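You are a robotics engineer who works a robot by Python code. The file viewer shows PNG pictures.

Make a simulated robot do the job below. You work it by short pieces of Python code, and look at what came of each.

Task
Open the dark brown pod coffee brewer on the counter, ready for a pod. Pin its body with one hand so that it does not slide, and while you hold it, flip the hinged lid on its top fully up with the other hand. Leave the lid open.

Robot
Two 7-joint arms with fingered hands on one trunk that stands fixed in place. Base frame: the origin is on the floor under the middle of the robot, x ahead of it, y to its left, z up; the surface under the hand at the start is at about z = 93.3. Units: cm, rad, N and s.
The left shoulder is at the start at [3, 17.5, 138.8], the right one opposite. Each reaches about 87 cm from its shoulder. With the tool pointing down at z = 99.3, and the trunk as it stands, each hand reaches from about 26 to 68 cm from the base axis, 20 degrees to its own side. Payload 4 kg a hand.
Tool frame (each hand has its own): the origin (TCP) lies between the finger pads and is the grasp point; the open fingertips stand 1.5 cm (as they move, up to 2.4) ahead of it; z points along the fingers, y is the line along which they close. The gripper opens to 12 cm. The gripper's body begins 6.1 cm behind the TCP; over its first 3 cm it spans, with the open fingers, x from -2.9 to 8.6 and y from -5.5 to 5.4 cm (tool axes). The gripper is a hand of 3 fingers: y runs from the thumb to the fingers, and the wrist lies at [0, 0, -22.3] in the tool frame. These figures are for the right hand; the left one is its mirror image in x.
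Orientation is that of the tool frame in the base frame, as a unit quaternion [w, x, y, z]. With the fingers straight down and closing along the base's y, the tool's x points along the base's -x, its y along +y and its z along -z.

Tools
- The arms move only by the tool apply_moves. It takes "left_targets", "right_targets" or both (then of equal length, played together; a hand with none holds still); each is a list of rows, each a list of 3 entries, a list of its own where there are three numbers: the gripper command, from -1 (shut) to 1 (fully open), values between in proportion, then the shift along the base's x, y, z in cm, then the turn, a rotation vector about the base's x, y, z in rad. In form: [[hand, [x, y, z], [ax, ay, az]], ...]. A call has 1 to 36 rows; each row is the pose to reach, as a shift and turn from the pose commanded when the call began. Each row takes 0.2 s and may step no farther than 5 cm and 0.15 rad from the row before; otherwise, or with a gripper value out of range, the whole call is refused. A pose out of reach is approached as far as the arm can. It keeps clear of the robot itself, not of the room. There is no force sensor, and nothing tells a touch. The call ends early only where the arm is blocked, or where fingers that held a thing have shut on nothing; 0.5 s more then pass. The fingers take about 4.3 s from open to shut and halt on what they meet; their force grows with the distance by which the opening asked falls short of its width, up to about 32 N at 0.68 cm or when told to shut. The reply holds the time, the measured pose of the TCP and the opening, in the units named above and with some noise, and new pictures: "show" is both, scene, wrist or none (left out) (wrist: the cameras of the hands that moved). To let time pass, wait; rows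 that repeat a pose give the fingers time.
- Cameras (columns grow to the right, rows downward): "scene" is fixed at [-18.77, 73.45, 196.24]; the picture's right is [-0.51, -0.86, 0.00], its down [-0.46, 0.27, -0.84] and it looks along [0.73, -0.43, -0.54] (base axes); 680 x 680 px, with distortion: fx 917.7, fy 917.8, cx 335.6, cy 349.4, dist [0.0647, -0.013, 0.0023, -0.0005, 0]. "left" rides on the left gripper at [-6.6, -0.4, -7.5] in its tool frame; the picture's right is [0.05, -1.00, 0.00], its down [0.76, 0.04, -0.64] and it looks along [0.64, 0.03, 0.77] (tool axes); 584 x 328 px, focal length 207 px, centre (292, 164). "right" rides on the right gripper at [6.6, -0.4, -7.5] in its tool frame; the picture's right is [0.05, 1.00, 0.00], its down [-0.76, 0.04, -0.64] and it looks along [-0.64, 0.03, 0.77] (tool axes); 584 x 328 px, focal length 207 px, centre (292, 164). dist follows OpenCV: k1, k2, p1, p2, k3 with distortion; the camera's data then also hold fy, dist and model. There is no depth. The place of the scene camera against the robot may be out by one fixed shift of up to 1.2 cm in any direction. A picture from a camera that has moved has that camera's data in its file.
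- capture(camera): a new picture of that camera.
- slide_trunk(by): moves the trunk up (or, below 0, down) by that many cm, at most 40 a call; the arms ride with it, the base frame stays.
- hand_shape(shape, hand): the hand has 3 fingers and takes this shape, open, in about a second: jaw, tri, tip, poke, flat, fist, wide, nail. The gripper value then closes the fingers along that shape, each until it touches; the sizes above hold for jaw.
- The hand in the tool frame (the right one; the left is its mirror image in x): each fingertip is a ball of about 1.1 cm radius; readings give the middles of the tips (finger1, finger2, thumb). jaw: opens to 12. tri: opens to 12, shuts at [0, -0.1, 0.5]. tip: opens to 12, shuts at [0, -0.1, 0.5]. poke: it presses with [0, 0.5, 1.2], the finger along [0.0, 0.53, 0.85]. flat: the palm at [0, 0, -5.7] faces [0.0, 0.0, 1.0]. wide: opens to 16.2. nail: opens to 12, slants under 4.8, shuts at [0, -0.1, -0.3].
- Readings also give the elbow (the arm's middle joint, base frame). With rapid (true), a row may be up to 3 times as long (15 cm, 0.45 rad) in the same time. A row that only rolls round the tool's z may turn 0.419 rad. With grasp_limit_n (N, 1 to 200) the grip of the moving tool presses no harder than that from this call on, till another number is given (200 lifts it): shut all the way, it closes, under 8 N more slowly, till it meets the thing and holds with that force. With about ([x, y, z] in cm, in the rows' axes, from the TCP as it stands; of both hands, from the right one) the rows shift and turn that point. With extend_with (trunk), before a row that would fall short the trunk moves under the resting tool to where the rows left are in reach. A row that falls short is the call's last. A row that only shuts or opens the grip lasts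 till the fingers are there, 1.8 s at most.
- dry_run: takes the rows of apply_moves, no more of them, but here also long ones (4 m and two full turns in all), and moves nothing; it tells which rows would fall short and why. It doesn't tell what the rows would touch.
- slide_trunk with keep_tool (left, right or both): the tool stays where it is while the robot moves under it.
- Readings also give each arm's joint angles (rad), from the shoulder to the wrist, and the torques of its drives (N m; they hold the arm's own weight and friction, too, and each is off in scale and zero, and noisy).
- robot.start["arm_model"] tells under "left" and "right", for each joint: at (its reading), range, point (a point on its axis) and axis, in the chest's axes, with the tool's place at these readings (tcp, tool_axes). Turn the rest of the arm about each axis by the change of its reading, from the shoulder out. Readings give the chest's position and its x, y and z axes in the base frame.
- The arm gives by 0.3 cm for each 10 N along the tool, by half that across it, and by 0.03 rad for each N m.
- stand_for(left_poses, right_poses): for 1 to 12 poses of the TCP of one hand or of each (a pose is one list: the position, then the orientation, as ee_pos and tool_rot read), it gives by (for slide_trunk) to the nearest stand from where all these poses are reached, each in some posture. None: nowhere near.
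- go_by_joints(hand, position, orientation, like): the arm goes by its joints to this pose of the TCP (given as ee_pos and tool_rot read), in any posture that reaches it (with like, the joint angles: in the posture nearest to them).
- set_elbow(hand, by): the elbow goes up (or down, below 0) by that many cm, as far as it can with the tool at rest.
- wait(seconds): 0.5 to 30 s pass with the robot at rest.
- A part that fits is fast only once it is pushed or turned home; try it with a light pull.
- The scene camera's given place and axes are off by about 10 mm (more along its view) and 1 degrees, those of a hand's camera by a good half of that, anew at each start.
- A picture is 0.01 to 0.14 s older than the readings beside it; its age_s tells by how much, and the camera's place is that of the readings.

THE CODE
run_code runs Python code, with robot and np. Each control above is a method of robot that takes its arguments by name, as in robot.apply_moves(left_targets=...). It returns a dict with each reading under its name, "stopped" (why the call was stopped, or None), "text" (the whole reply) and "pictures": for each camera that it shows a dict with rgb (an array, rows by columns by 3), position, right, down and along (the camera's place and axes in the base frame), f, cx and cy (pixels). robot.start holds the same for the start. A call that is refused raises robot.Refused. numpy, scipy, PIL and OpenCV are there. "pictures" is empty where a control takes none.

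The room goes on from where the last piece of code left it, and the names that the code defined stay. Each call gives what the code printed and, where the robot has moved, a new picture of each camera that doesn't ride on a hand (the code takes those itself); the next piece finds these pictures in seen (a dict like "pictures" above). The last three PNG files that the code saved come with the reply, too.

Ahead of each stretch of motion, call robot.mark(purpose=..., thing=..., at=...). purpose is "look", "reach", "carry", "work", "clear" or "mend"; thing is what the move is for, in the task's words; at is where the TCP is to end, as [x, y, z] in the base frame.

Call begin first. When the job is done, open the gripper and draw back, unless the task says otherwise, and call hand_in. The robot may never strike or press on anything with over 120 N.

Request:
begin()

```text
The code runs in /workdir/runs/start0.
time: 0.0
left_ee_pos: [33.99, 29.02, 149.05]
left_tool_rot: [0.0, -0.001, 1.0, 0.0]
left_gripper_width: 11.96
left_shape: jaw
left_fingertips: [[-1.5, 7.12, 0.51], [1.52, 7.11, 0.55], [-0.04, -7.15, 0.31]]
left_joint angles: [0.105, -0.106, 0.101, 1.758, -0.34, 1.494, 1.595]
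left_joint torques: [-1.51, -5.54, 2.63, -5.53, 0.01, -0.01, -0.04]
left_elbow: [3.27, 28.61, 170.16]
right_ee_pos: [37.8, -1.97, 151.99]
right_tool_rot: [0.0, 0.0, 1.0, 0.0]
right_gripper_width: 12.01
right_shape: jaw
right_fingertips: [[1.49, 7.03, 0.54], [-1.52, 6.95, 0.49], [0.06, -7.17, 0.31]]
right_joint angles: [-0.524, 0.297, 0.173, 1.484, -0.316, 1.595, -0.848]
right_joint torques: [-3.35, -8.99, 2.56, -5.35, -0.01, 0.03, 0.03]
right_elbow: [14.19, -21.37, 169.93]
trunk travel left (down, up): [-44.9, 9.1]
chest position: [0.02, 0.1, 138.86]
chest axes: [[1.0, 0.0, -0.0003], [0.0, 1.0, 0.0], [0.0003, 0.0, 1.0]]
at 0 s; pictures: scene
```

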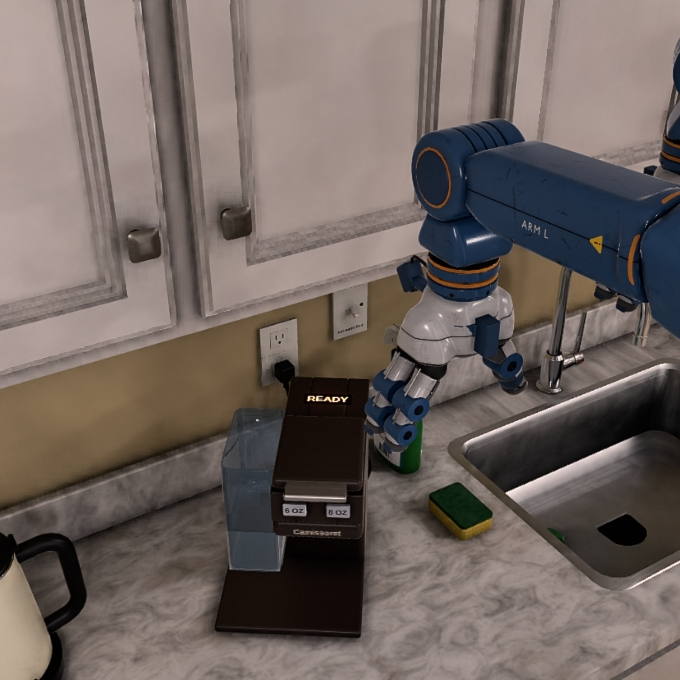

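```python
from PIL import Image
import cv2, json
print(robot.start.keys())
print(robot.start['arm_model'])
P0={}
for c in ['scene','left','right']:
    r=robot.capture(camera=c)
    p=r['pictures'][c]; P0[c]=p
    print(c,{k:v for k,v in p.items() if k!='rgb'})
    Image.fromarray(p['rgb']).save(f'{c}0.png')
im=Image.fromarray(P0['scene']['rgb']).crop((180,340,460,660)).resize((1120,1280),Image.LANCZOS); im.save('z.png')
for c in ['left','right']:
    Image.fromarray(P0[c]['rgb']).resize((1168,656),Image.LANCZOS).save(f'{c}0.png')
```

```text
dict_keys(['stopped', 'text', 'time', 'left_ee_pos', 'left_tool_rot', 'left_gripper_width', 'left_shape', 'left_fingertips', 'left_joint angles', 'left_joint torques', 'left_elbow', 'right_ee_pos', 'right_tool_rot', 'right_gripper_width', 'right_shape', 'right_fingertips', 'right_joint angles', 'right_joint torques', 'right_elbow', 'trunk travel left (down, up)', 'chest position', 'chest axes', 'pictures', 'arm_model'])
{'left': {'at': [0.10437, -0.10664, 0.1021, 1.75772, -0.34034, 1.49365, 1.59506], 'range': [[-2.25147, 2.25147], [-1.46608, 2.05949], [-2.56563, 2.56563], [0.03491, 2.56563], [-2.86234, 2.86234], [-2.00713, 2.00713], [-3.00197, 3.00197]], 'point': [[2.97, 12.01, -15.01], [2.96, 17.5, 0.02], [1.9, 20.79, 9.38], [3.01, 28.63, 31.59], [13.1, 29.59, 34.22], [33.92, 29.08, 32.61], [33.92, 29.08, 25.61]], 'axis': [[-0.0002, 0.3429, 0.9394], [-0.104, 0.9343, -0.341], [0.1062, -0.3305, -0.9378], [-0.0028, 0.943, -0.3327], [-0.9968, 0.0242, 0.0768], [0.0242, 0.9997, 0.0001], [-0.0002, -0.0001, 1.0]], 'slides': [False, False, False, False, False, False, False], 'tcp': [33.93, 29.09, 10.35], 'tool_axes': [[-1.0, 0.0, -0.0002], [0.0, 1.0, 0.0001], [0.0002, 0.0001, -1.0]]}, 'right': {'at': [-0.5236, 0.29706, 0.17209, 1.48318, -0.31678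, 1.59541, -0.84771], 'range': [[-2.25147, 2.25147], [-1.46608, 2.05949], [-2.56563, 2.56563], [0.03491, 2.56563], [-2.86234, 2.86234], [-2.00713, 2.00713], [-3.00197, 3.00197]], 'point': [[2.97, -12.02, -15.01], [2.96, -17.51, 0.02], [5.49, -19.41, 9.49], [14.02, -21.39, 31.38], [22.07, -15.79, 35.04], [37.73, -1.97, 35.56], [37.73, -1.97, 28.56]], 'axis': [[0.0002, 0.3429, -0.9394], [-0.5001, 0.8135, 0.2969], [0.2532, -0.1905, 0.9485], [-0.6345, 0.7074, 0.3114], [0.7497, 0.6614, 0.025], [-0.6616, 0.7499, 0.0001], [0.0002, 0.0003, -1.0]], 'slides': [False, False, False, False, False, False, False], 'tcp': [37.73, -1.97, 13.3], 'tool_axes': [[-1.0, 0.0002, -0.0002], [0.0002, 1.0, 0.0003], [0.0002, 0.0003, -1.0]]}}
scene {'position': array([-18.77,  73.45, 196.24]), 'right': array([-0.5055, -0.8628,  0.    ]), 'down': array([-0.4632,  0.2714, -0.8437]), 'along': array([ 0.7279, -0.4265, -0.5369]), 'f': 917.7, 'cx': 335.6, 'cy': 349.4, 'fy': 917.8, 'dist': array([ 0.0647, -0.013 ,  0.0023, -0.0005,  0.    ]), 'model': 'radial', 'age_s': 0.079}
left {'position': array([ 40.65,  28.7 , 156.52]), 'right': array([-5.390e-02, -9.985e-01, -5.000e-04]), 'down': array([-0.7635,  0.0409,  0.6446]), 'along': array([-0.6437,  0.0352, -0.7645]), 'f': 207.1, 'cx': 292.0, 'cy': 164.0, 'age_s': 0.089}
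right {'position': array([ 31.26,  -2.39, 159.45]), 'right': array([-5.380e-02,  9.985e-01,  7.000e-04]), 'down': array([0.7649, 0.0408, 0.6429]), 'along': array([ 0.642 ,  0.0352, -0.766 ]), 'f': 207.1, 'cx': 292.0, 'cy': 164.0, 'age_s': 0.065}
at 0 s; pictures: z.png, left0.png, right0.png
```

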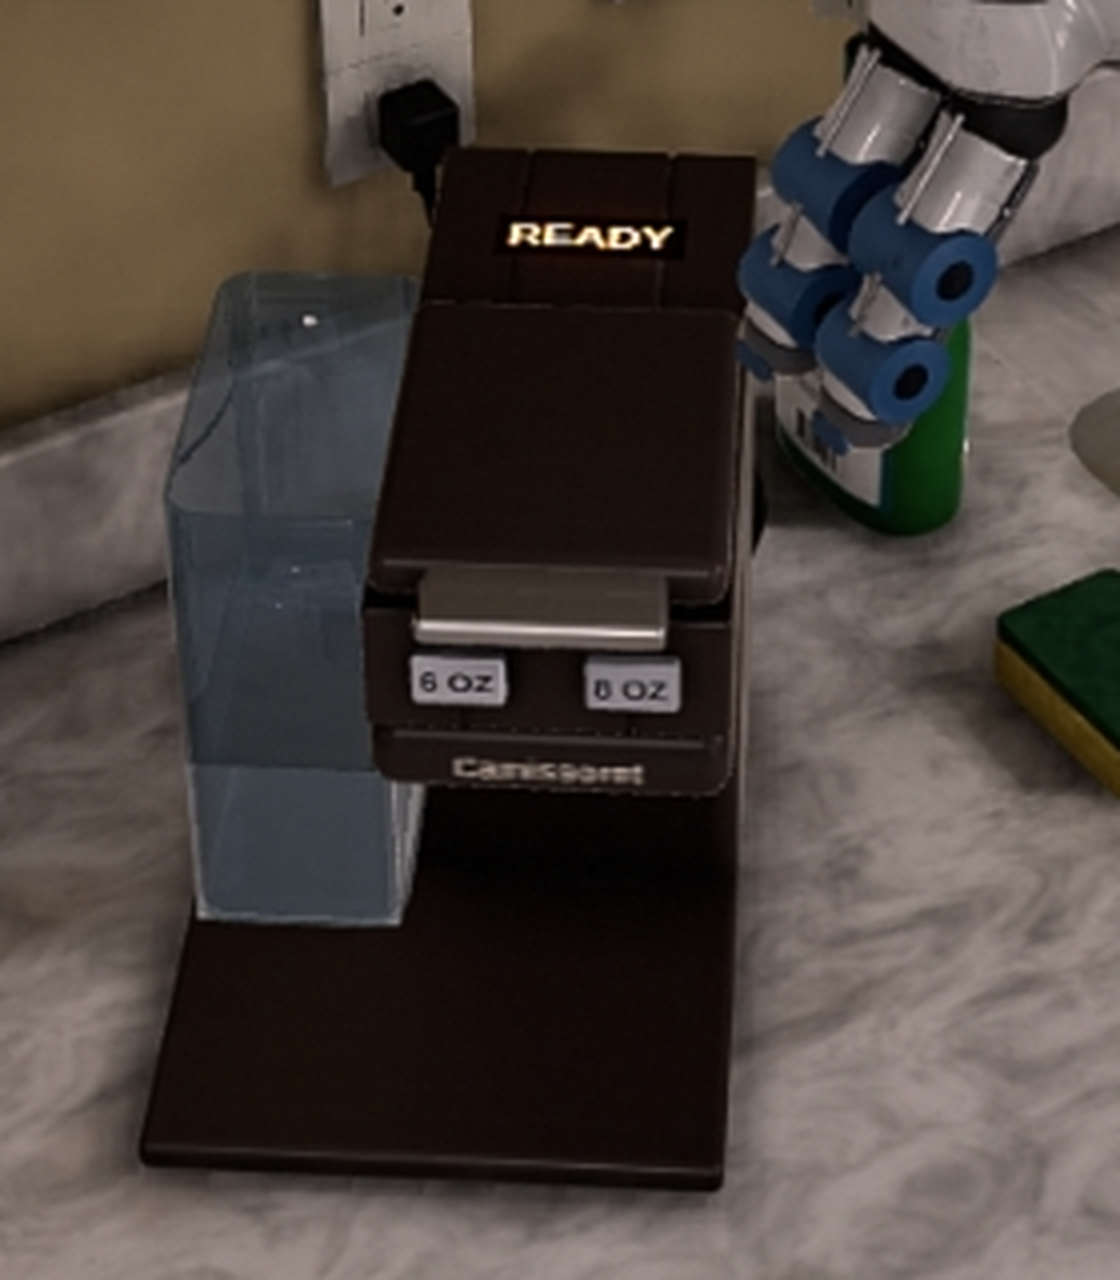

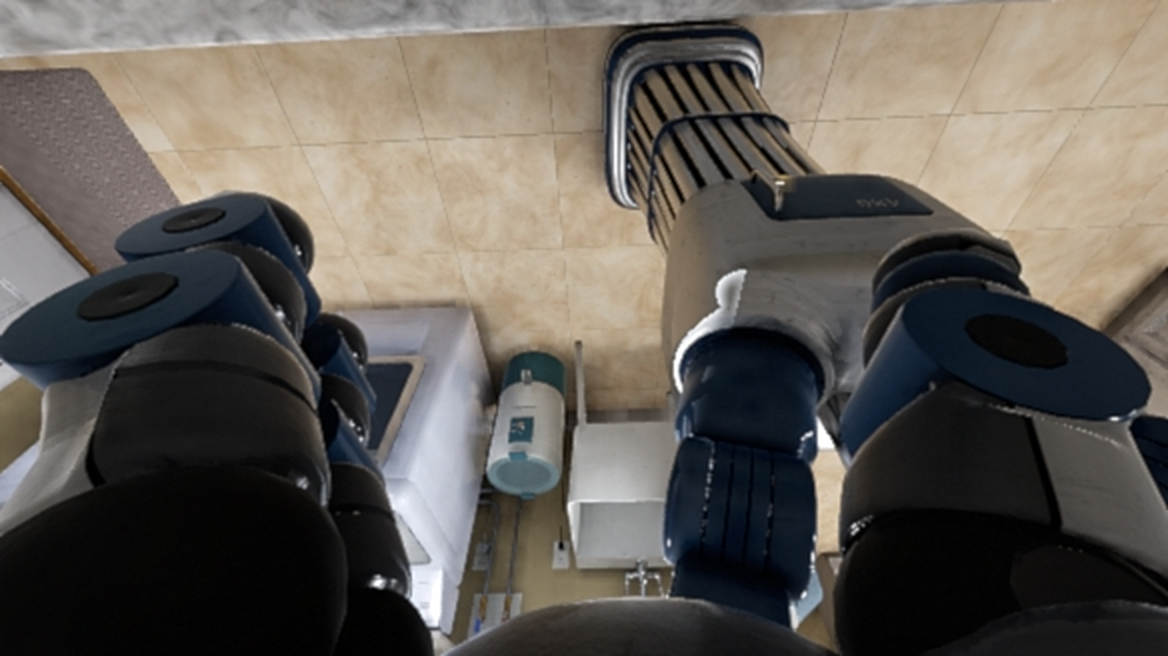

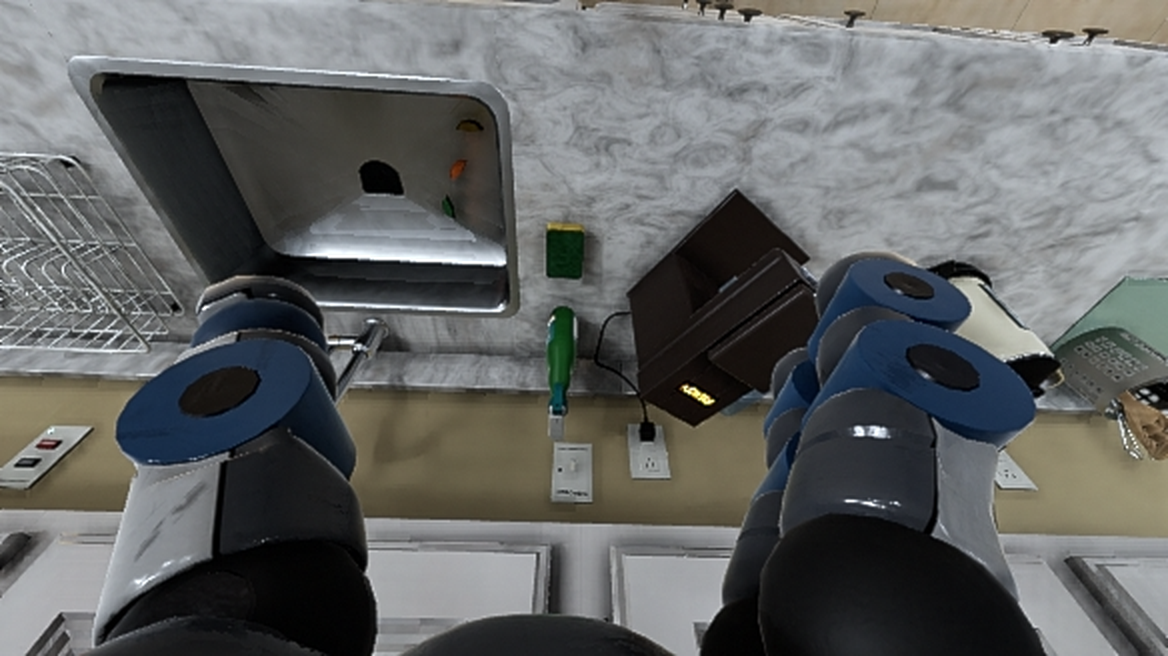

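```python
from PIL import ImageDraw
from scipy.spatial.transform import Rotation as R
def zoom(p,box,s,name,gamma=0.6,step=20,pts=None):
    a=p['rgb'].astype(float)/255
    a=(a**gamma*255).astype(np.uint8)
    im=Image.fromarray(a).crop(box).resize(((box[2]-box[0])*s,(box[3]-box[1])*s),Image.BICUBIC)
    d=ImageDraw.Draw(im)
    for u in range((box[0]//step+1)*step,box[2],step):
        x=(u-box[0]+0.5)*s; d.line([(x,0),(x,10)],fill=(255,255,0)); d.text((x+2,10),str(u),fill=(255,255,0))
        for v in range((box[1]//step+1)*step,box[3],step):
            y=(v-box[1]+0.5)*s; d.ellipse([x-1,y-1,x+1,y+1],fill=(0,255,255))
    for v in range((box[1]//step+1)*step,box[3],step):
        y=(v-box[1]+0.5)*s; d.line([(0,y),(10,y)],fill=(255,255,0)); d.text((12,y-5),str(v),fill=(255,255,0))
    if pts is not None:
        for q in pts:
            x=(q[0]-box[0]+0.5)*s; y=(q[1]-box[1]+0.5)*s
            d.ellipse([x-3,y-3,x+3,y+3],outline=(255,0,0))
    im.save(name)
def ray(p,u,v):
    if 'dist' in p:
        K=np.array([[p['f'],0,p['cx']],[0,p['fy'],p['cy']],[0,0,1]])
        x,y=cv2.undistortPoints(np.array([[[u,v]]],float),K,np.array(p['dist']))[0,0]
    else:
        x=(u-p['cx'])/p['f']; y=(v-p['cy'])/p['f']
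    d=x*np.array(p['right'])+y*np.array(p['down'])+np.array(p['along'])
    return np.array(p['position']),d/np.linalg.norm(d)
def proj(p,X):
    X=np.atleast_2d(X)-np.array(p['position'])
    c=np.stack([X@p['right'],X@p['down'],X@p['along']],1)
    K=np.array([[p['f'],0,p['cx']],[0,p.get('fy',p['f']),p['cy']],[0,0,1]])
    return cv2.projectPoints(c,np.zeros(3),np.zeros(3),K,np.array(p.get('dist',np.zeros(5)),float))[0][:,0]
def onz(p,u,v,z):
    o,d=ray(p,u,v); return o+d*(z-o[2])/d[2]
def tri(obs):
    A=np.zeros((3,3));b=np.zeros(3);rs=[]
    for p,u,v in obs:
        o,d=ray(p,u,v);M=np.eye(3)-np.outer(d,d);A+=M;b+=M@o;rs.append((o,M))
    X=np.linalg.solve(A,b)
    return X.round(2),[round(float(np.linalg.norm(M@(X-o))),2) for o,M in rs]
def avg(cam,n=8):
    ps=[robot.capture(camera=cam)['pictures'][cam] for i in range(n)]
    p=dict(ps[0]); p['rgb']=np.mean([q['rgb'] for q in ps],0)
    for k in ['position','right','down','along']: p[k]=np.mean([q[k] for q in ps],0)
    return p
S0=avg('scene',4); R0=avg('right',4)
zoom(S0,(200,360,400,650),5,'a.png')
zoom(R0,(290,80,450,240),7,'b.png')
```

```text
at 0 s; pictures: a.png, b.png
```

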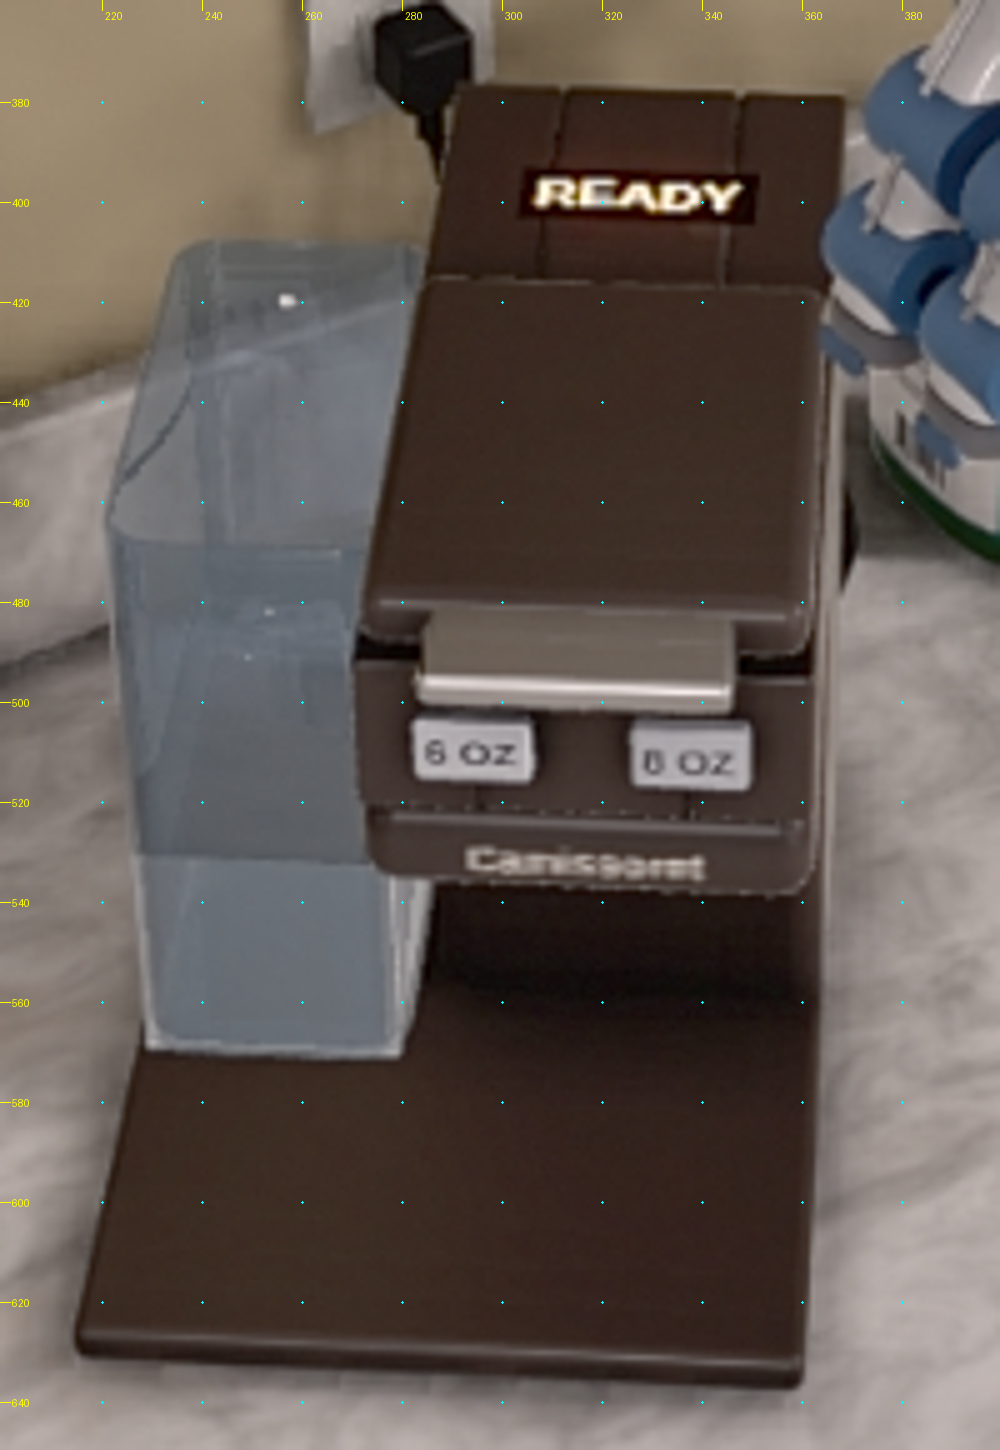

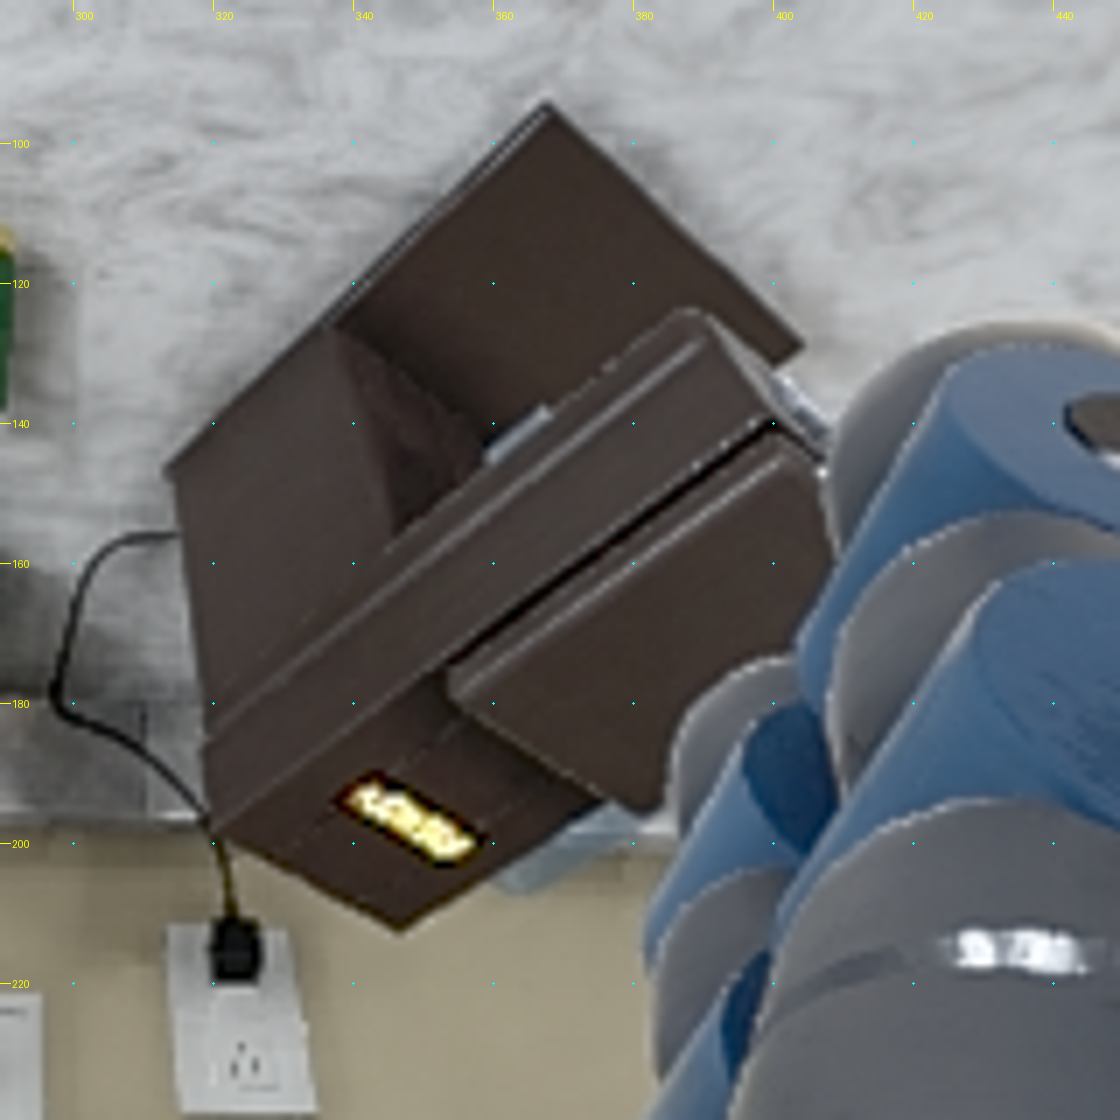

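```python
pairs={
'base_fr':((359.5,631.5),(367.6,94.5)),
'base_fl':((215.5,625.5),(404.3,129)),
'top_br':((368.5,379),(320,198.5)),
'top_bl':((291,376.8),(346.7,213)),
'ready':((327,398.7),(348.5,196.8)),
'lid_br':((363.5,417.5),(354,178.5)),
'lid_bl':((285,415.5),(381.5,196)),
'lid_fr':((360.5,481.5),(401.5,144.5)),
'body_fr_top':((361.5,495.5),(399,138.5)),
'plug':((285,371),(323,216.5)),
'outlet_bl':((262.5,386),(330.5,212.5)),
}
T={}
for k,(a,b) in pairs.items():
    T[k],e=tri([(S0,*a),(R0,*b)]); print(k,T[k],e)
print(onz(S0,359.5,637,93.3),onz(S0,216,631,93.3))
print(onz(R0,367.6,94,94.3),onz(R0,404.3,129,94.3),onz(R0,313,146.5,94.3))
zoom(S0,(0,150,500,550),2,'a.png',gamma=0.8)
zoom(R0,(200,60,500,328),4,'b.png',gamma=0.8)
```

```text
base_fr [57.13 24.77 90.73] [0.27, 0.27]
base_fl [69.04 42.23 90.84] [0.15, 0.15]
top_br [ 81.04   9.22 115.81] [0.46, 0.46]
top_bl [ 87.79  19.31 115.86] [0.56, 0.56]
ready [ 79.12  17.8  116.35] [0.48, 0.48]
lid_br [ 70.06  16.9  117.99] [0.2, 0.2]
lid_bl [ 75.98  26.47 118.43] [0.44, 0.44]
lid_fr [ 57.72  25.04 118.77] [0.18, 0.18]
body_fr_top [ 57.34  25.1  116.74] [0.19, 0.19]
plug [100.45  14.03 108.1 ] [0.78, 0.78]
outlet_bl [101.87  17.77 105.16] [0.58, 0.58]
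[54.76709725 26.4958517  93.3       ] [65.87510887 43.27934492 93.3       ]
[55.37193485 23.18520329 94.3       ] [67.29441098 40.06670667 94.3       ] [76.68489799  8.17378314 94.3       ]
at 0 s; pictures: a.png, b.png
```

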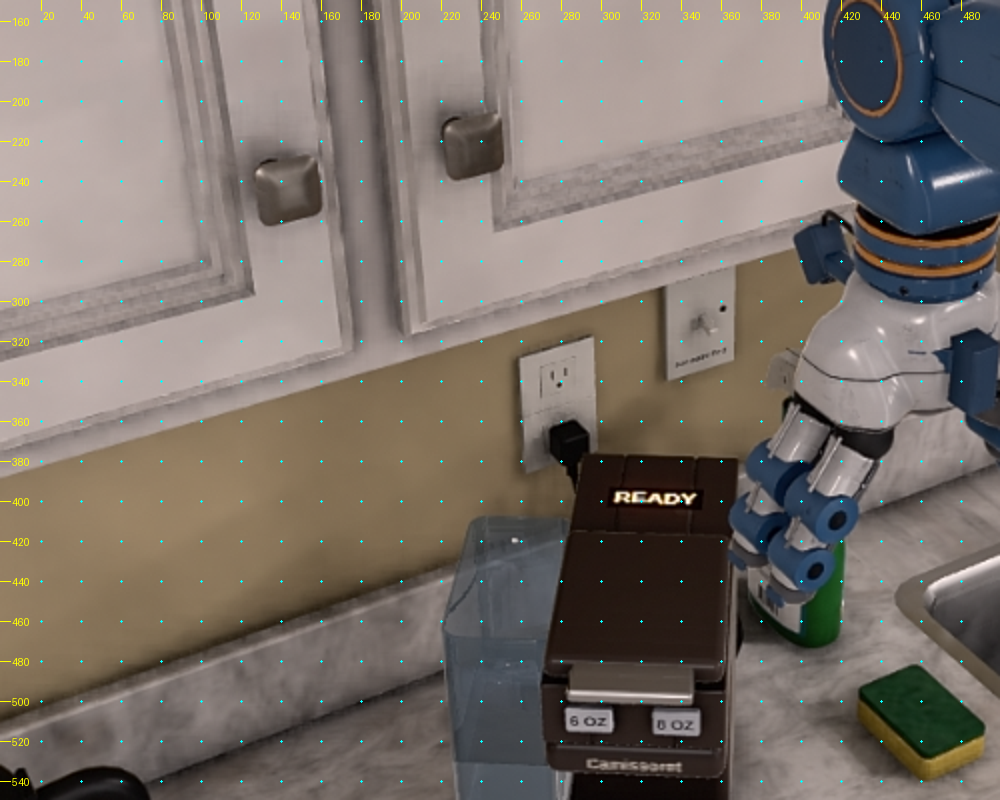

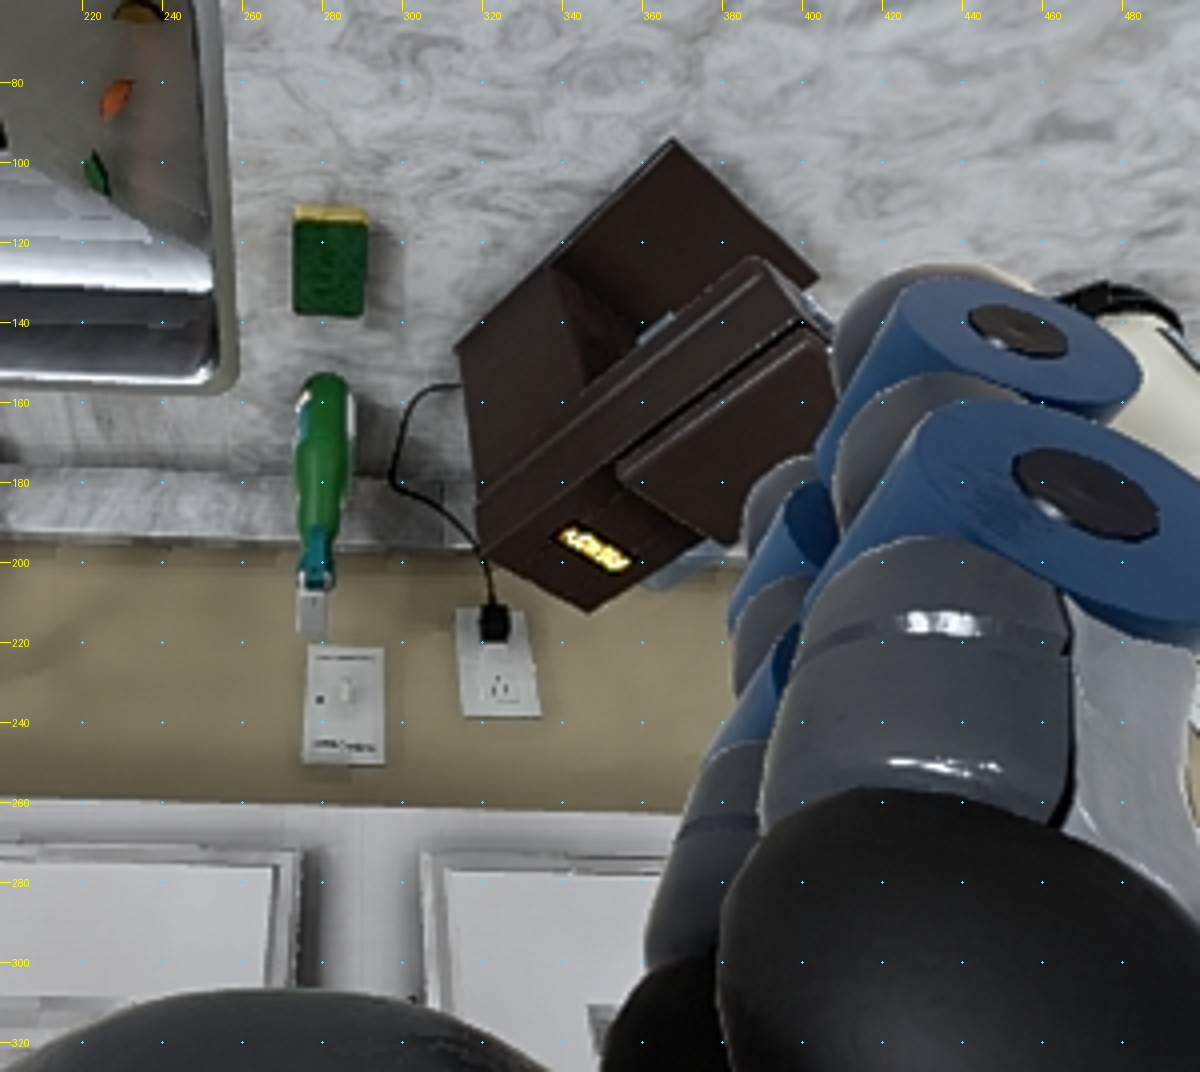

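```python
def quat2R(q): return R.from_quat([q[1],q[2],q[3],q[0]])
def R2quat(r):
    q=r.as_quat(); return [float(q[3]),float(q[0]),float(q[1]),float(q[2])]
def tips(st,h):
    return quat2R(st[h+'_tool_rot']).apply(np.array(st[h+'_fingertips']))+np.array(st[h+'_ee_pos'])
st=robot.start
am=st['arm_model']; ch=np.array(st['chest position'])
pts=np.vstack([tips(st,'left'),tips(st,'right'),np.array(am['left']['point'])+ch,np.array(am['right']['point'])+ch,[st['left_ee_pos']]])
uv=proj(S0,pts); print(np.hstack([pts,uv]).round(1))
zoom(S0,(340,100,680,480),3,'a.png',pts=uv)
zoom(S0,(350,330,550,470),6,'b.png',pts=uv,step=10)
uv=proj(R0,tips(st,'right'));print(uv)
zoom(R0,(0,0,584,328),2,'c.png',pts=uv,gamma=0.8,step=40)
```

```text
[[  35.5   36.1  148.5  389.6  406. ]
 [  32.5   36.1  148.5  409.1  424.3]
 [  34.    21.9  148.7  526.2  366.8]
 [  36.3    5.1  151.5  644.1  287.4]
 [  39.3    5.   151.5  622.7  274.8]
 [  37.7   -9.1  151.7  730.5  248.1]
 [   3.    12.1  123.8  824.4  751.1]
 [   3.    17.6  138.9  831.6  659.2]
 [   1.9   20.9  148.2  853.3  597.3]
 [   3.    28.7  170.5  863.6  341. ]
 [  13.1   29.7  173.1  704.7  228.5]
 [  33.9   29.2  171.5  486.4  146.8]
 [  33.9   29.2  164.5  478.5  230.4]
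 [   3.   -11.9  123.8  987.4  640.2]
 [   3.   -17.4  138.9 1086.1  503. ]
 [   5.5  -19.3  148.4 1112.6  396.5]
 [  14.   -21.3  170.2 1129.5  119.7]
 [  22.1  -15.7  173.9 1003.1   62.5]
 [  37.8   -1.9  174.4  735.    40.5]
 [  37.8   -1.9  167.4  716.9  116.2]
 [  34.    29.   149.   465.2  386.3]]
[[445.97648946 143.00488204]
 [416.36002355 188.34695297]
 [143.2155133  157.41053463]]
at 0 s; pictures: a.png, b.png, c.png
```

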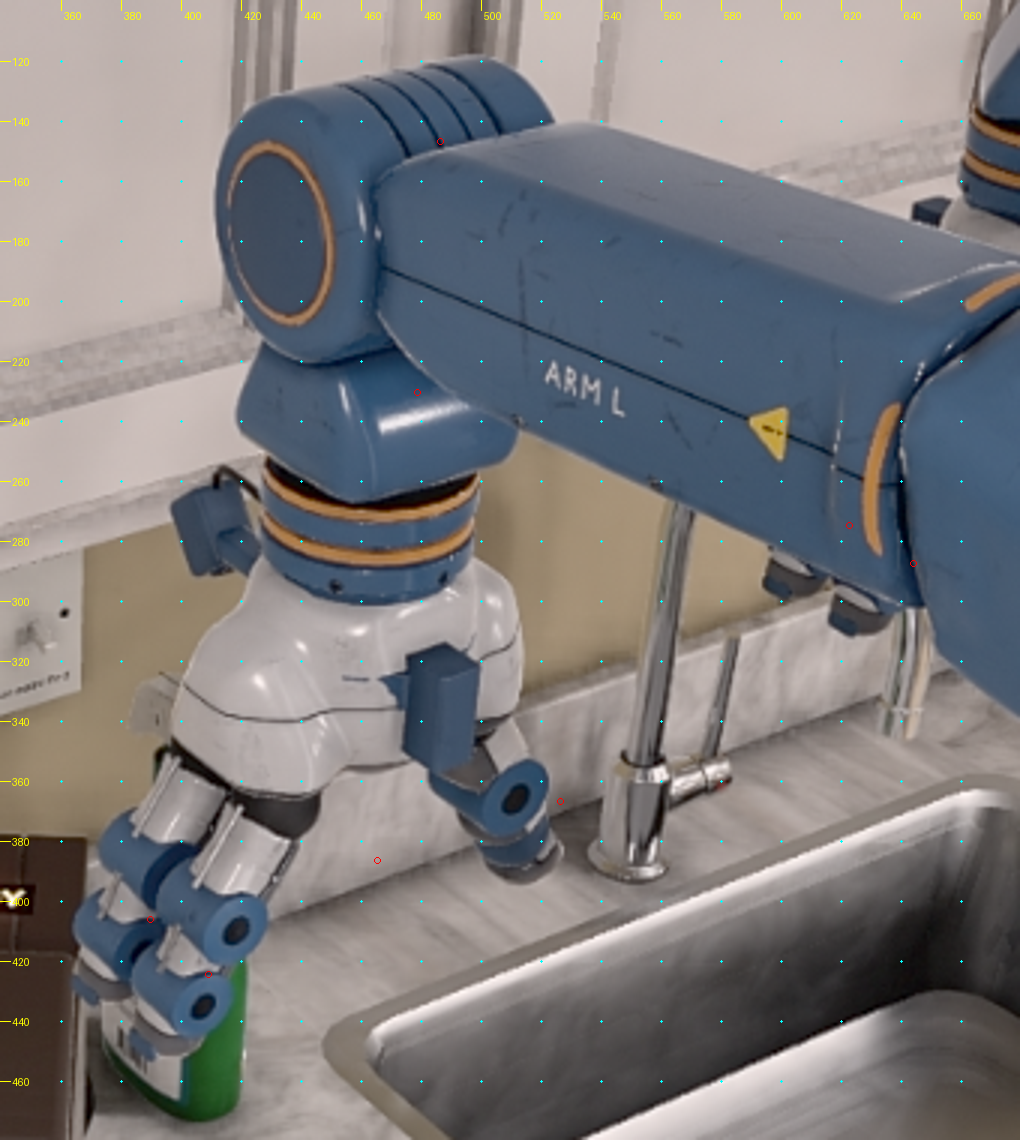

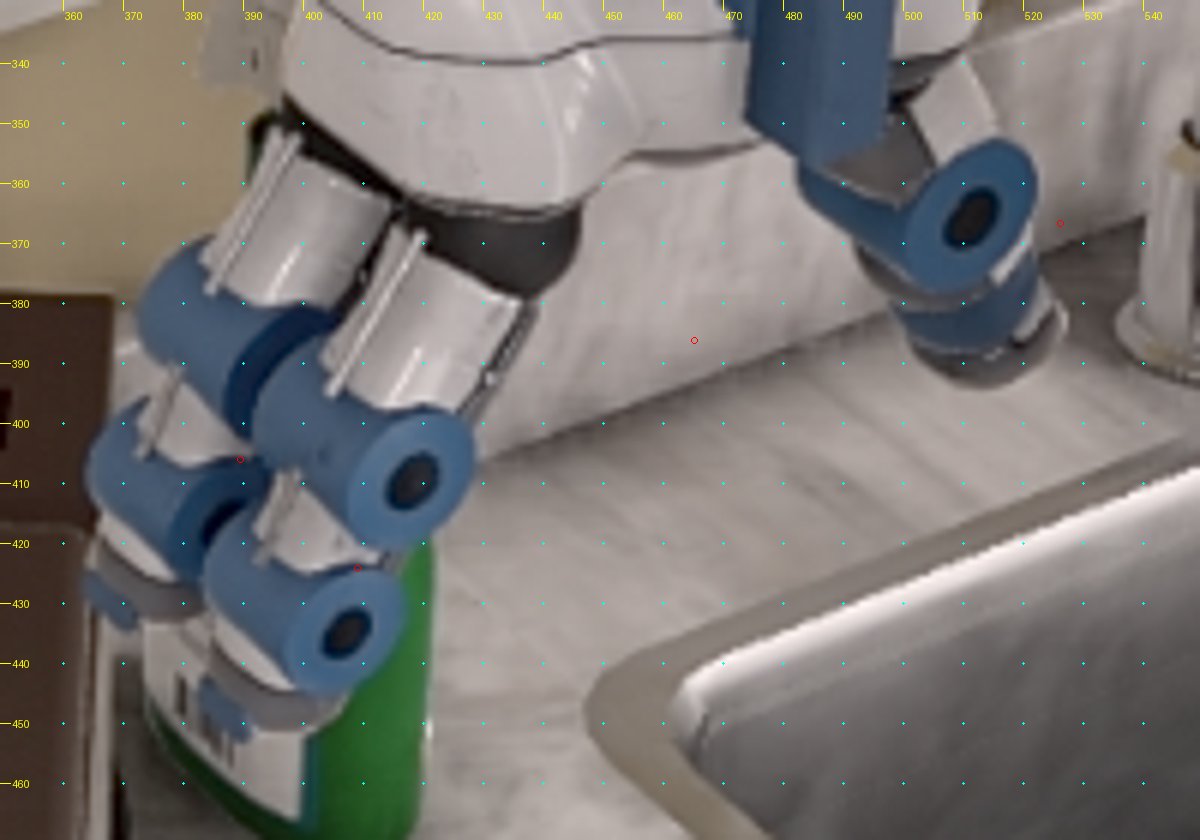

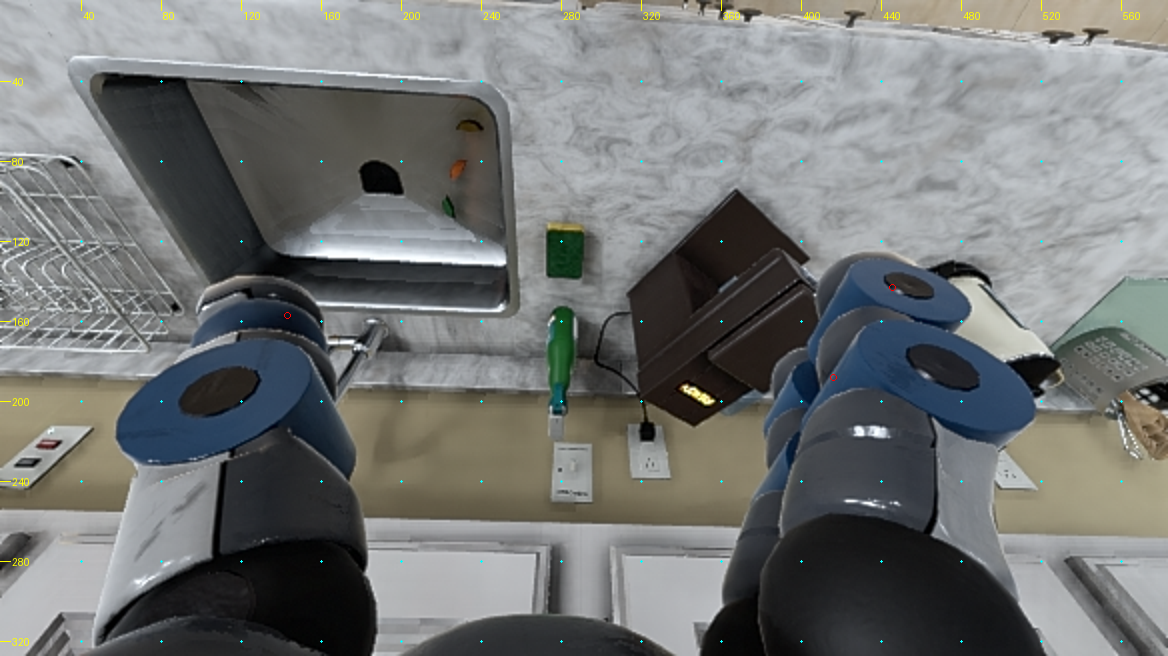

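```python
from scipy.optimize import least_squares
def adj(p,d):
    q=dict(p); r=R.from_rotvec(d[3:6])
    q['position']=np.array(p['position'])+d[:3]
    for k in ['right','down','along']: q[k]=r.apply(p[k])
    return q
def adjh(p,d,rot):  # correction given in tool frame
    return adj(p,np.r_[rot.apply(d[:3]),rot.apply(d[3:])])
rot0=quat2R([0,0,1,0])
known=[(tips(st,'left')[0],(377,421)),(tips(st,'left')[1],(397,439)),(tips(st,'left')[2],(513,382)),(tips(st,'right')[0],(627,302)),(tips(st,'right')[1],(605,289))]
names=['x0','y0','yaw','zb','Wb','D','W','zt','Ll','zl','m']
init=[56,25,-0.59,94.3,20.5,27,11.5,118.5,14.5,120.5,0.3]
def frame(g):
    a=np.array([np.cos(g['yaw']),np.sin(g['yaw']),0]); b=np.array([-a[1],a[0],0])
    return np.array([g['x0'],g['y0'],0]),a,b
def B(g,a_,b_,z):
    o,a,b=frame(g); return o+a*a_+b*b_+np.array([0,0,z])
def model(g):
    return {'base_fr':B(g,0,0,g['zb']),'base_fl':B(g,0,g['Wb'],g['zb']),'top_br':B(g,g['D'],0,g['zt']),'top_bl':B(g,g['D'],g['W'],g['zt']),
    'lid_br':B(g,g['Ll'],g['m'],g['zl']),'lid_bl':B(g,g['Ll'],g['W']-g['m'],g['zl']),'lid_fr':B(g,g['m'],g['m'],g['zl']),'lid_fl':B(g,g['m'],g['W']-g['m'],g['zl']),
    'body_fr_top':B(g,0,0,g['zt']),'body_fl_top':B(g,0,g['W'],g['zt']),'foot_fr':B(g,0,0,93.5),'foot_fl':B(g,0,g['Wb'],93.5),'foot_br':B(g,g['D'],0,93.6)}
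So={k:v[0] for k,v in pairs.items()}; Ro={k:v[1] for k,v in pairs.items()}
So.update(lid_fl=(273.5,479),body_fl_top=(270.5,491.5),foot_fr=(359.7,637.3),foot_fl=(215.5,630.5)); Ro.update(foot_br=(313,146.7))
free={'ready':pairs['ready'],'outlet_bl':pairs['outlet_bl'],'outlet_tl':((258.5,328),(334.5,238.3)),'outlet_tr':((296,318),(315.5,238.3)),'sw_bl':((333,339.5),(295.3,221.5)),'sw_br':((366.5,329),(276.5,221)),'sw_dot':((361,303.5),(279.3,234)),
'sponge1':((429,496),(290,138.3)),'sponge2':((463,530),(291.5,115)),'sponge3':((493,515),(273,114.3)),'sponge4':((458,481.5),(273,138))}
def res(x):
    S=adj(S0,x[:6]); Rc=adjh(R0,x[6:12],rot0); g=dict(zip(names,x[12:12+len(names)])); M=model(g)
    F=x[12+len(names):].reshape(-1,3)
    r=[x[:3]/1.0,x[3:6]/0.015,x[6:9]/0.45,x[9:12]/0.008]
    for X,uv in known: r.append((proj(S,X)[0]-uv)/2.5)
    for k,X in M.items():
        if k in So: r.append((proj(S,X)[0]-So[k])/1.0)
        if k in Ro: r.append((proj(Rc,X)[0]-Ro[k])/0.7)
    for X,(a,b) in zip(F,free.values()):
        r.append((proj(S,X)[0]-a)/1.2); r.append((proj(Rc,X)[0]-b)/0.7)
    return np.concatenate(r)
x0=np.r_[np.zeros(12),init,np.ravel([tri([(S0,*a),(R0,*b)])[0] for a,b in free.values()])]
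sol=least_squares(res,x0); x=sol.x
cov=np.linalg.inv(sol.jac.T@sol.jac); sd=np.sqrt(np.diag(cov))
print(sol.cost,x[:12].round(3)); g=dict(zip(names,x[12:12+len(names)])); print({k:(round(v,2),round(s,2)) for (k,v),s in zip(g.items(),sd[12:])})
print(dict(zip(free,x[12+len(names):].reshape(-1,3).round(1).tolist())))
print(sol.fun.round(1))
dS=x[:6];dR=x[6:12]
S=adj(S0,dS);Rc=adjh(R0,dR,rot0)
for k,v in model(g).items(): print(k,v.round(1))
# cabinet lower edge
def plane(p,a,b):
    o,d1=ray(p,*a);_,d2=ray(p,*b);n=np.cross(d1,d2);return o,n/np.linalg.norm(n)
def onplane(p,u,v,o2,n):
    o,d=ray(p,u,v); return o+d*((o2-o)@n)/(d@n)
o2,n=plane(Rc,(200,259),(370,262.7))
for uv in [(0,388),(200,332),(400,273)]: print('cab',onplane(S,*uv,o2,n))
o2,n=plane(Rc,(200,270.3),(370,273.7))
for uv in [(174,324),(204,316)]: print('door',onplane(S,*uv,o2,n))
```

```text
6.535410821373698 [-0.023 -0.023  0.679 -0.007 -0.009 -0.016  0.131  0.249 -0.022 -0.003
 -0.007 -0.003]
{'x0': (np.float64(55.94), np.float64(0.31)), 'y0': (np.float64(23.94), np.float64(0.32)), 'yaw': (np.float64(-0.6), np.float64(0.01)), 'zb': (np.float64(94.52), np.float64(0.19)), 'Wb': (np.float64(20.46), np.float64(0.16)), 'D': (np.float64(26.56), np.float64(0.21)), 'W': (np.float64(11.71), np.float64(0.12)), 'zt': (np.float64(119.53), np.float64(0.15)), 'Ll': (np.float64(14.03), np.float64(0.16)), 'zl': (np.float64(121.35), np.float64(0.16)), 'm': (np.float64(0.33), np.float64(0.07))}
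{'ready': [76.4, 17.0, 119.8], 'outlet_bl': [97.7, 17.1, 109.6], 'outlet_tl': [98.2, 17.0, 120.6], 'outlet_tr': [98.0, 10.2, 120.7], 'sw_bl': [97.8, 3.1, 114.3], 'sw_br': [97.9, -4.0, 114.2], 'sw_dot': [97.9, -2.7, 119.7], 'sponge1': [72.7, -0.3, 96.1], 'sponge2': [63.6, -0.2, 95.9], 'sponge3': [63.6, -6.4, 96.1], 'sponge4': [72.8, -6.4, 96.5]}
[-0.  -0.   0.7 -0.4 -0.6 -1.   0.3  0.6 -0.  -0.4 -0.9 -0.4 -0.1  0.3
 -0.3  0.4 -0.4 -0.3  0.2 -0.2  0.6 -0.1  0.1  0.4  0.5  0.8 -0.2  0.
  0.2 -0.  -0.4  0.  -0.3 -0.5  0.3 -0.3  0.4 -0.2  0.   0.5  0.9  0.6
 -0.4 -0.3 -0.6  0.2 -0.4  0.5  0.  -0.3 -0.3 -0.3  1.  -0.6 -0.4 -0.6
  0.3 -0.1 -0.2 -0.3  0.2  0.1 -0.3  0.  -0.1 -0.3 -0.  -0.4 -0.  -0.1
  0.  -0.2  0.1  0.4 -0.1  0.5 -0.  -0.2  0.  -0.3  0.   0.1 -0.   0.2
  0.   0.1 -0.   0.1  0.1  0.4 -0.1  0.5 -0.1 -0.1 -0.1 -0.2 -0.1 -0.1
 -0.  -0.1  0.1  0.1  0.1  0.2  0.1  0.1  0.   0.1]
base_fr [55.9 23.9 94.5]
base_fl [67.5 40.8 94.5]
top_br [ 77.8   8.9 119.5]
top_bl [ 84.5  18.5 119.5]
lid_br [ 67.7  16.3 121.3]
lid_bl [ 73.9  25.4 121.3]
lid_fr [ 56.4  24.  121.3]
lid_fl [ 62.7  33.1 121.3]
body_fr_top [ 55.9  23.9 119.5]
body_fl_top [ 62.6  33.6 119.5]
foot_fr [55.9 23.9 93.5]
foot_fl [67.5 40.8 93.5]
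foot_br [77.8  8.9 93.6]
cab [ 66.34906103  61.97871917 143.33270628]
cab [ 65.34280617  40.17211148 143.81479504]
cab [ 66.44378849  11.97044843 143.34198537]
door [ 66.16397906  42.82277931 145.25020158]
door [ 65.92870498  39.2929961  145.34782167]
at 0 s; pictures: none, as the robot has not moved
```

```python
o,av,bv=frame(g); Z=np.array([0,0,1.])
def loc(X): X=np.array(X)-o; return np.array([X@av,X@bv,X[2]]).round(2)
print('col front base',loc(onz(Rc,337,126.5,94.5)))
for n_,uv in dict(colfront_up=(345,157),colback_up=(319,185),colback_lo=(314.5,149),head_bot=(365,140),head_line=(360,149.5),lidhinge=(353.5,174.5)).items():
    print(n_,loc(onplane(Rc,*uv,o,bv)))
print('cord',loc(onplane(Rc,315,156,o+av*28,av)))
print('col base scene',loc(onz(S,363,559,94.5)),loc(onz(S,290,556,94.5)))
print('tank',loc(onz(S,229,570,94.5)),loc(onz(S,280,571.5,94.5)))
for n_,uv in dict(tab_bl=(285.5,482),tab_br=(346.5,484),b6tl=(282,503),b6br=(306,516),b8tl=(326,504),b8br=(349.5,517.5),line=(320,523),bot=(320,537)).items(): print(n_,loc(onplane(S,*uv,o,av)))
for uv in [(283.5,496),(346,498)]: print('tabfront',loc(onz(S,*uv,121)))
print('bottle',onz(Rc,281,153,93.5),onz(S,408,473,93.5),tri([(S,385,335),(Rc,277.5,212)]))
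print('kettle',onz(Rc,470,131,93.5),onz(S,60,680,93.5), onz(S,85,590,105))
print('counter edge',onz(Rc,400,13,93.3),onz(Rc,560,27,93.3))
def mkrot(z,y):
    z=np.array(z)/np.linalg.norm(z); y=np.array(y)-z*(np.array(y)@z); y/=np.linalg.norm(y); return R.from_matrix(np.stack([np.cross(y,z),y,z],1))
for tilt in [0,10,20,30]:
  for sgn in [-1,1]:
    t=np.radians(tilt); rr=mkrot(bv*np.cos(t)-Z*np.sin(t),sgn*av)
    rl=mkrot(av,bv)
    out=robot.stand_for(right_poses=[list(B(g,22,2.5,107))+R2quat(rr)],left_poses=[list(B(g,-2,5.85,118.7))+R2quat(rl),list(B(g,18,5.85,133))+R2quat(rl)])
    print(tilt,sgn,out['text'] if isinstance(out,dict) else out)
```

```text
col front base [14.19  0.48 94.5 ]
colfront_up [ 14.57   0.   112.  ]
colback_up [ 26.15  -0.   114.51]
colback_lo [25.85 -0.   95.88]
head_bot [  7.14  -0.   111.88]
head_line [  9.51  -0.   113.74]
lidhinge [ 13.76  -0.   120.14]
cord [28.    2.13 96.36]
col base scene [ 1.413e+01 -4.000e-02  9.450e+01] [14.12 11.26 94.5 ]
tank [10.69 20.21 94.5 ] [10.8  12.45 94.5 ]
tab_bl [  0.     9.78 121.15]
tab_br [ -0.     2.04 121.21]
b6tl [  0.    10.32 117.65]
b6br [ -0.     7.25 115.6 ]
b8tl [ -0.     4.65 117.77]
b8br [ -0.     1.61 115.64]
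line [ -0.     5.44 114.49]
bot [  0.     5.46 112.05]
tabfront [ -2.49   9.77 121.  ]
tabfront [ -2.41   1.99 121.  ]
bottle [81.65739493 -3.42553788 93.5       ] [81.80065691 -2.65067807 93.5       ] (array([ 91.26,  -3.62, 115.82]), [0.64, 0.64])
kettle [67.62373096 66.07325413 93.5       ] [70.90806243 61.96112633 93.5       ] [ 73.20948656  56.26378135 105.        ]
counter edge [34.50494097 26.32523448 93.3       ] [35.03970445 70.63142253 93.3       ]
0 -1 by: None
0 1 by: None
10 -1 by: None
10 1 by: None
20 -1 by: None
20 1 by: None
30 -1 by: None
30 1 by: None
at 0 s; pictures: scene
```

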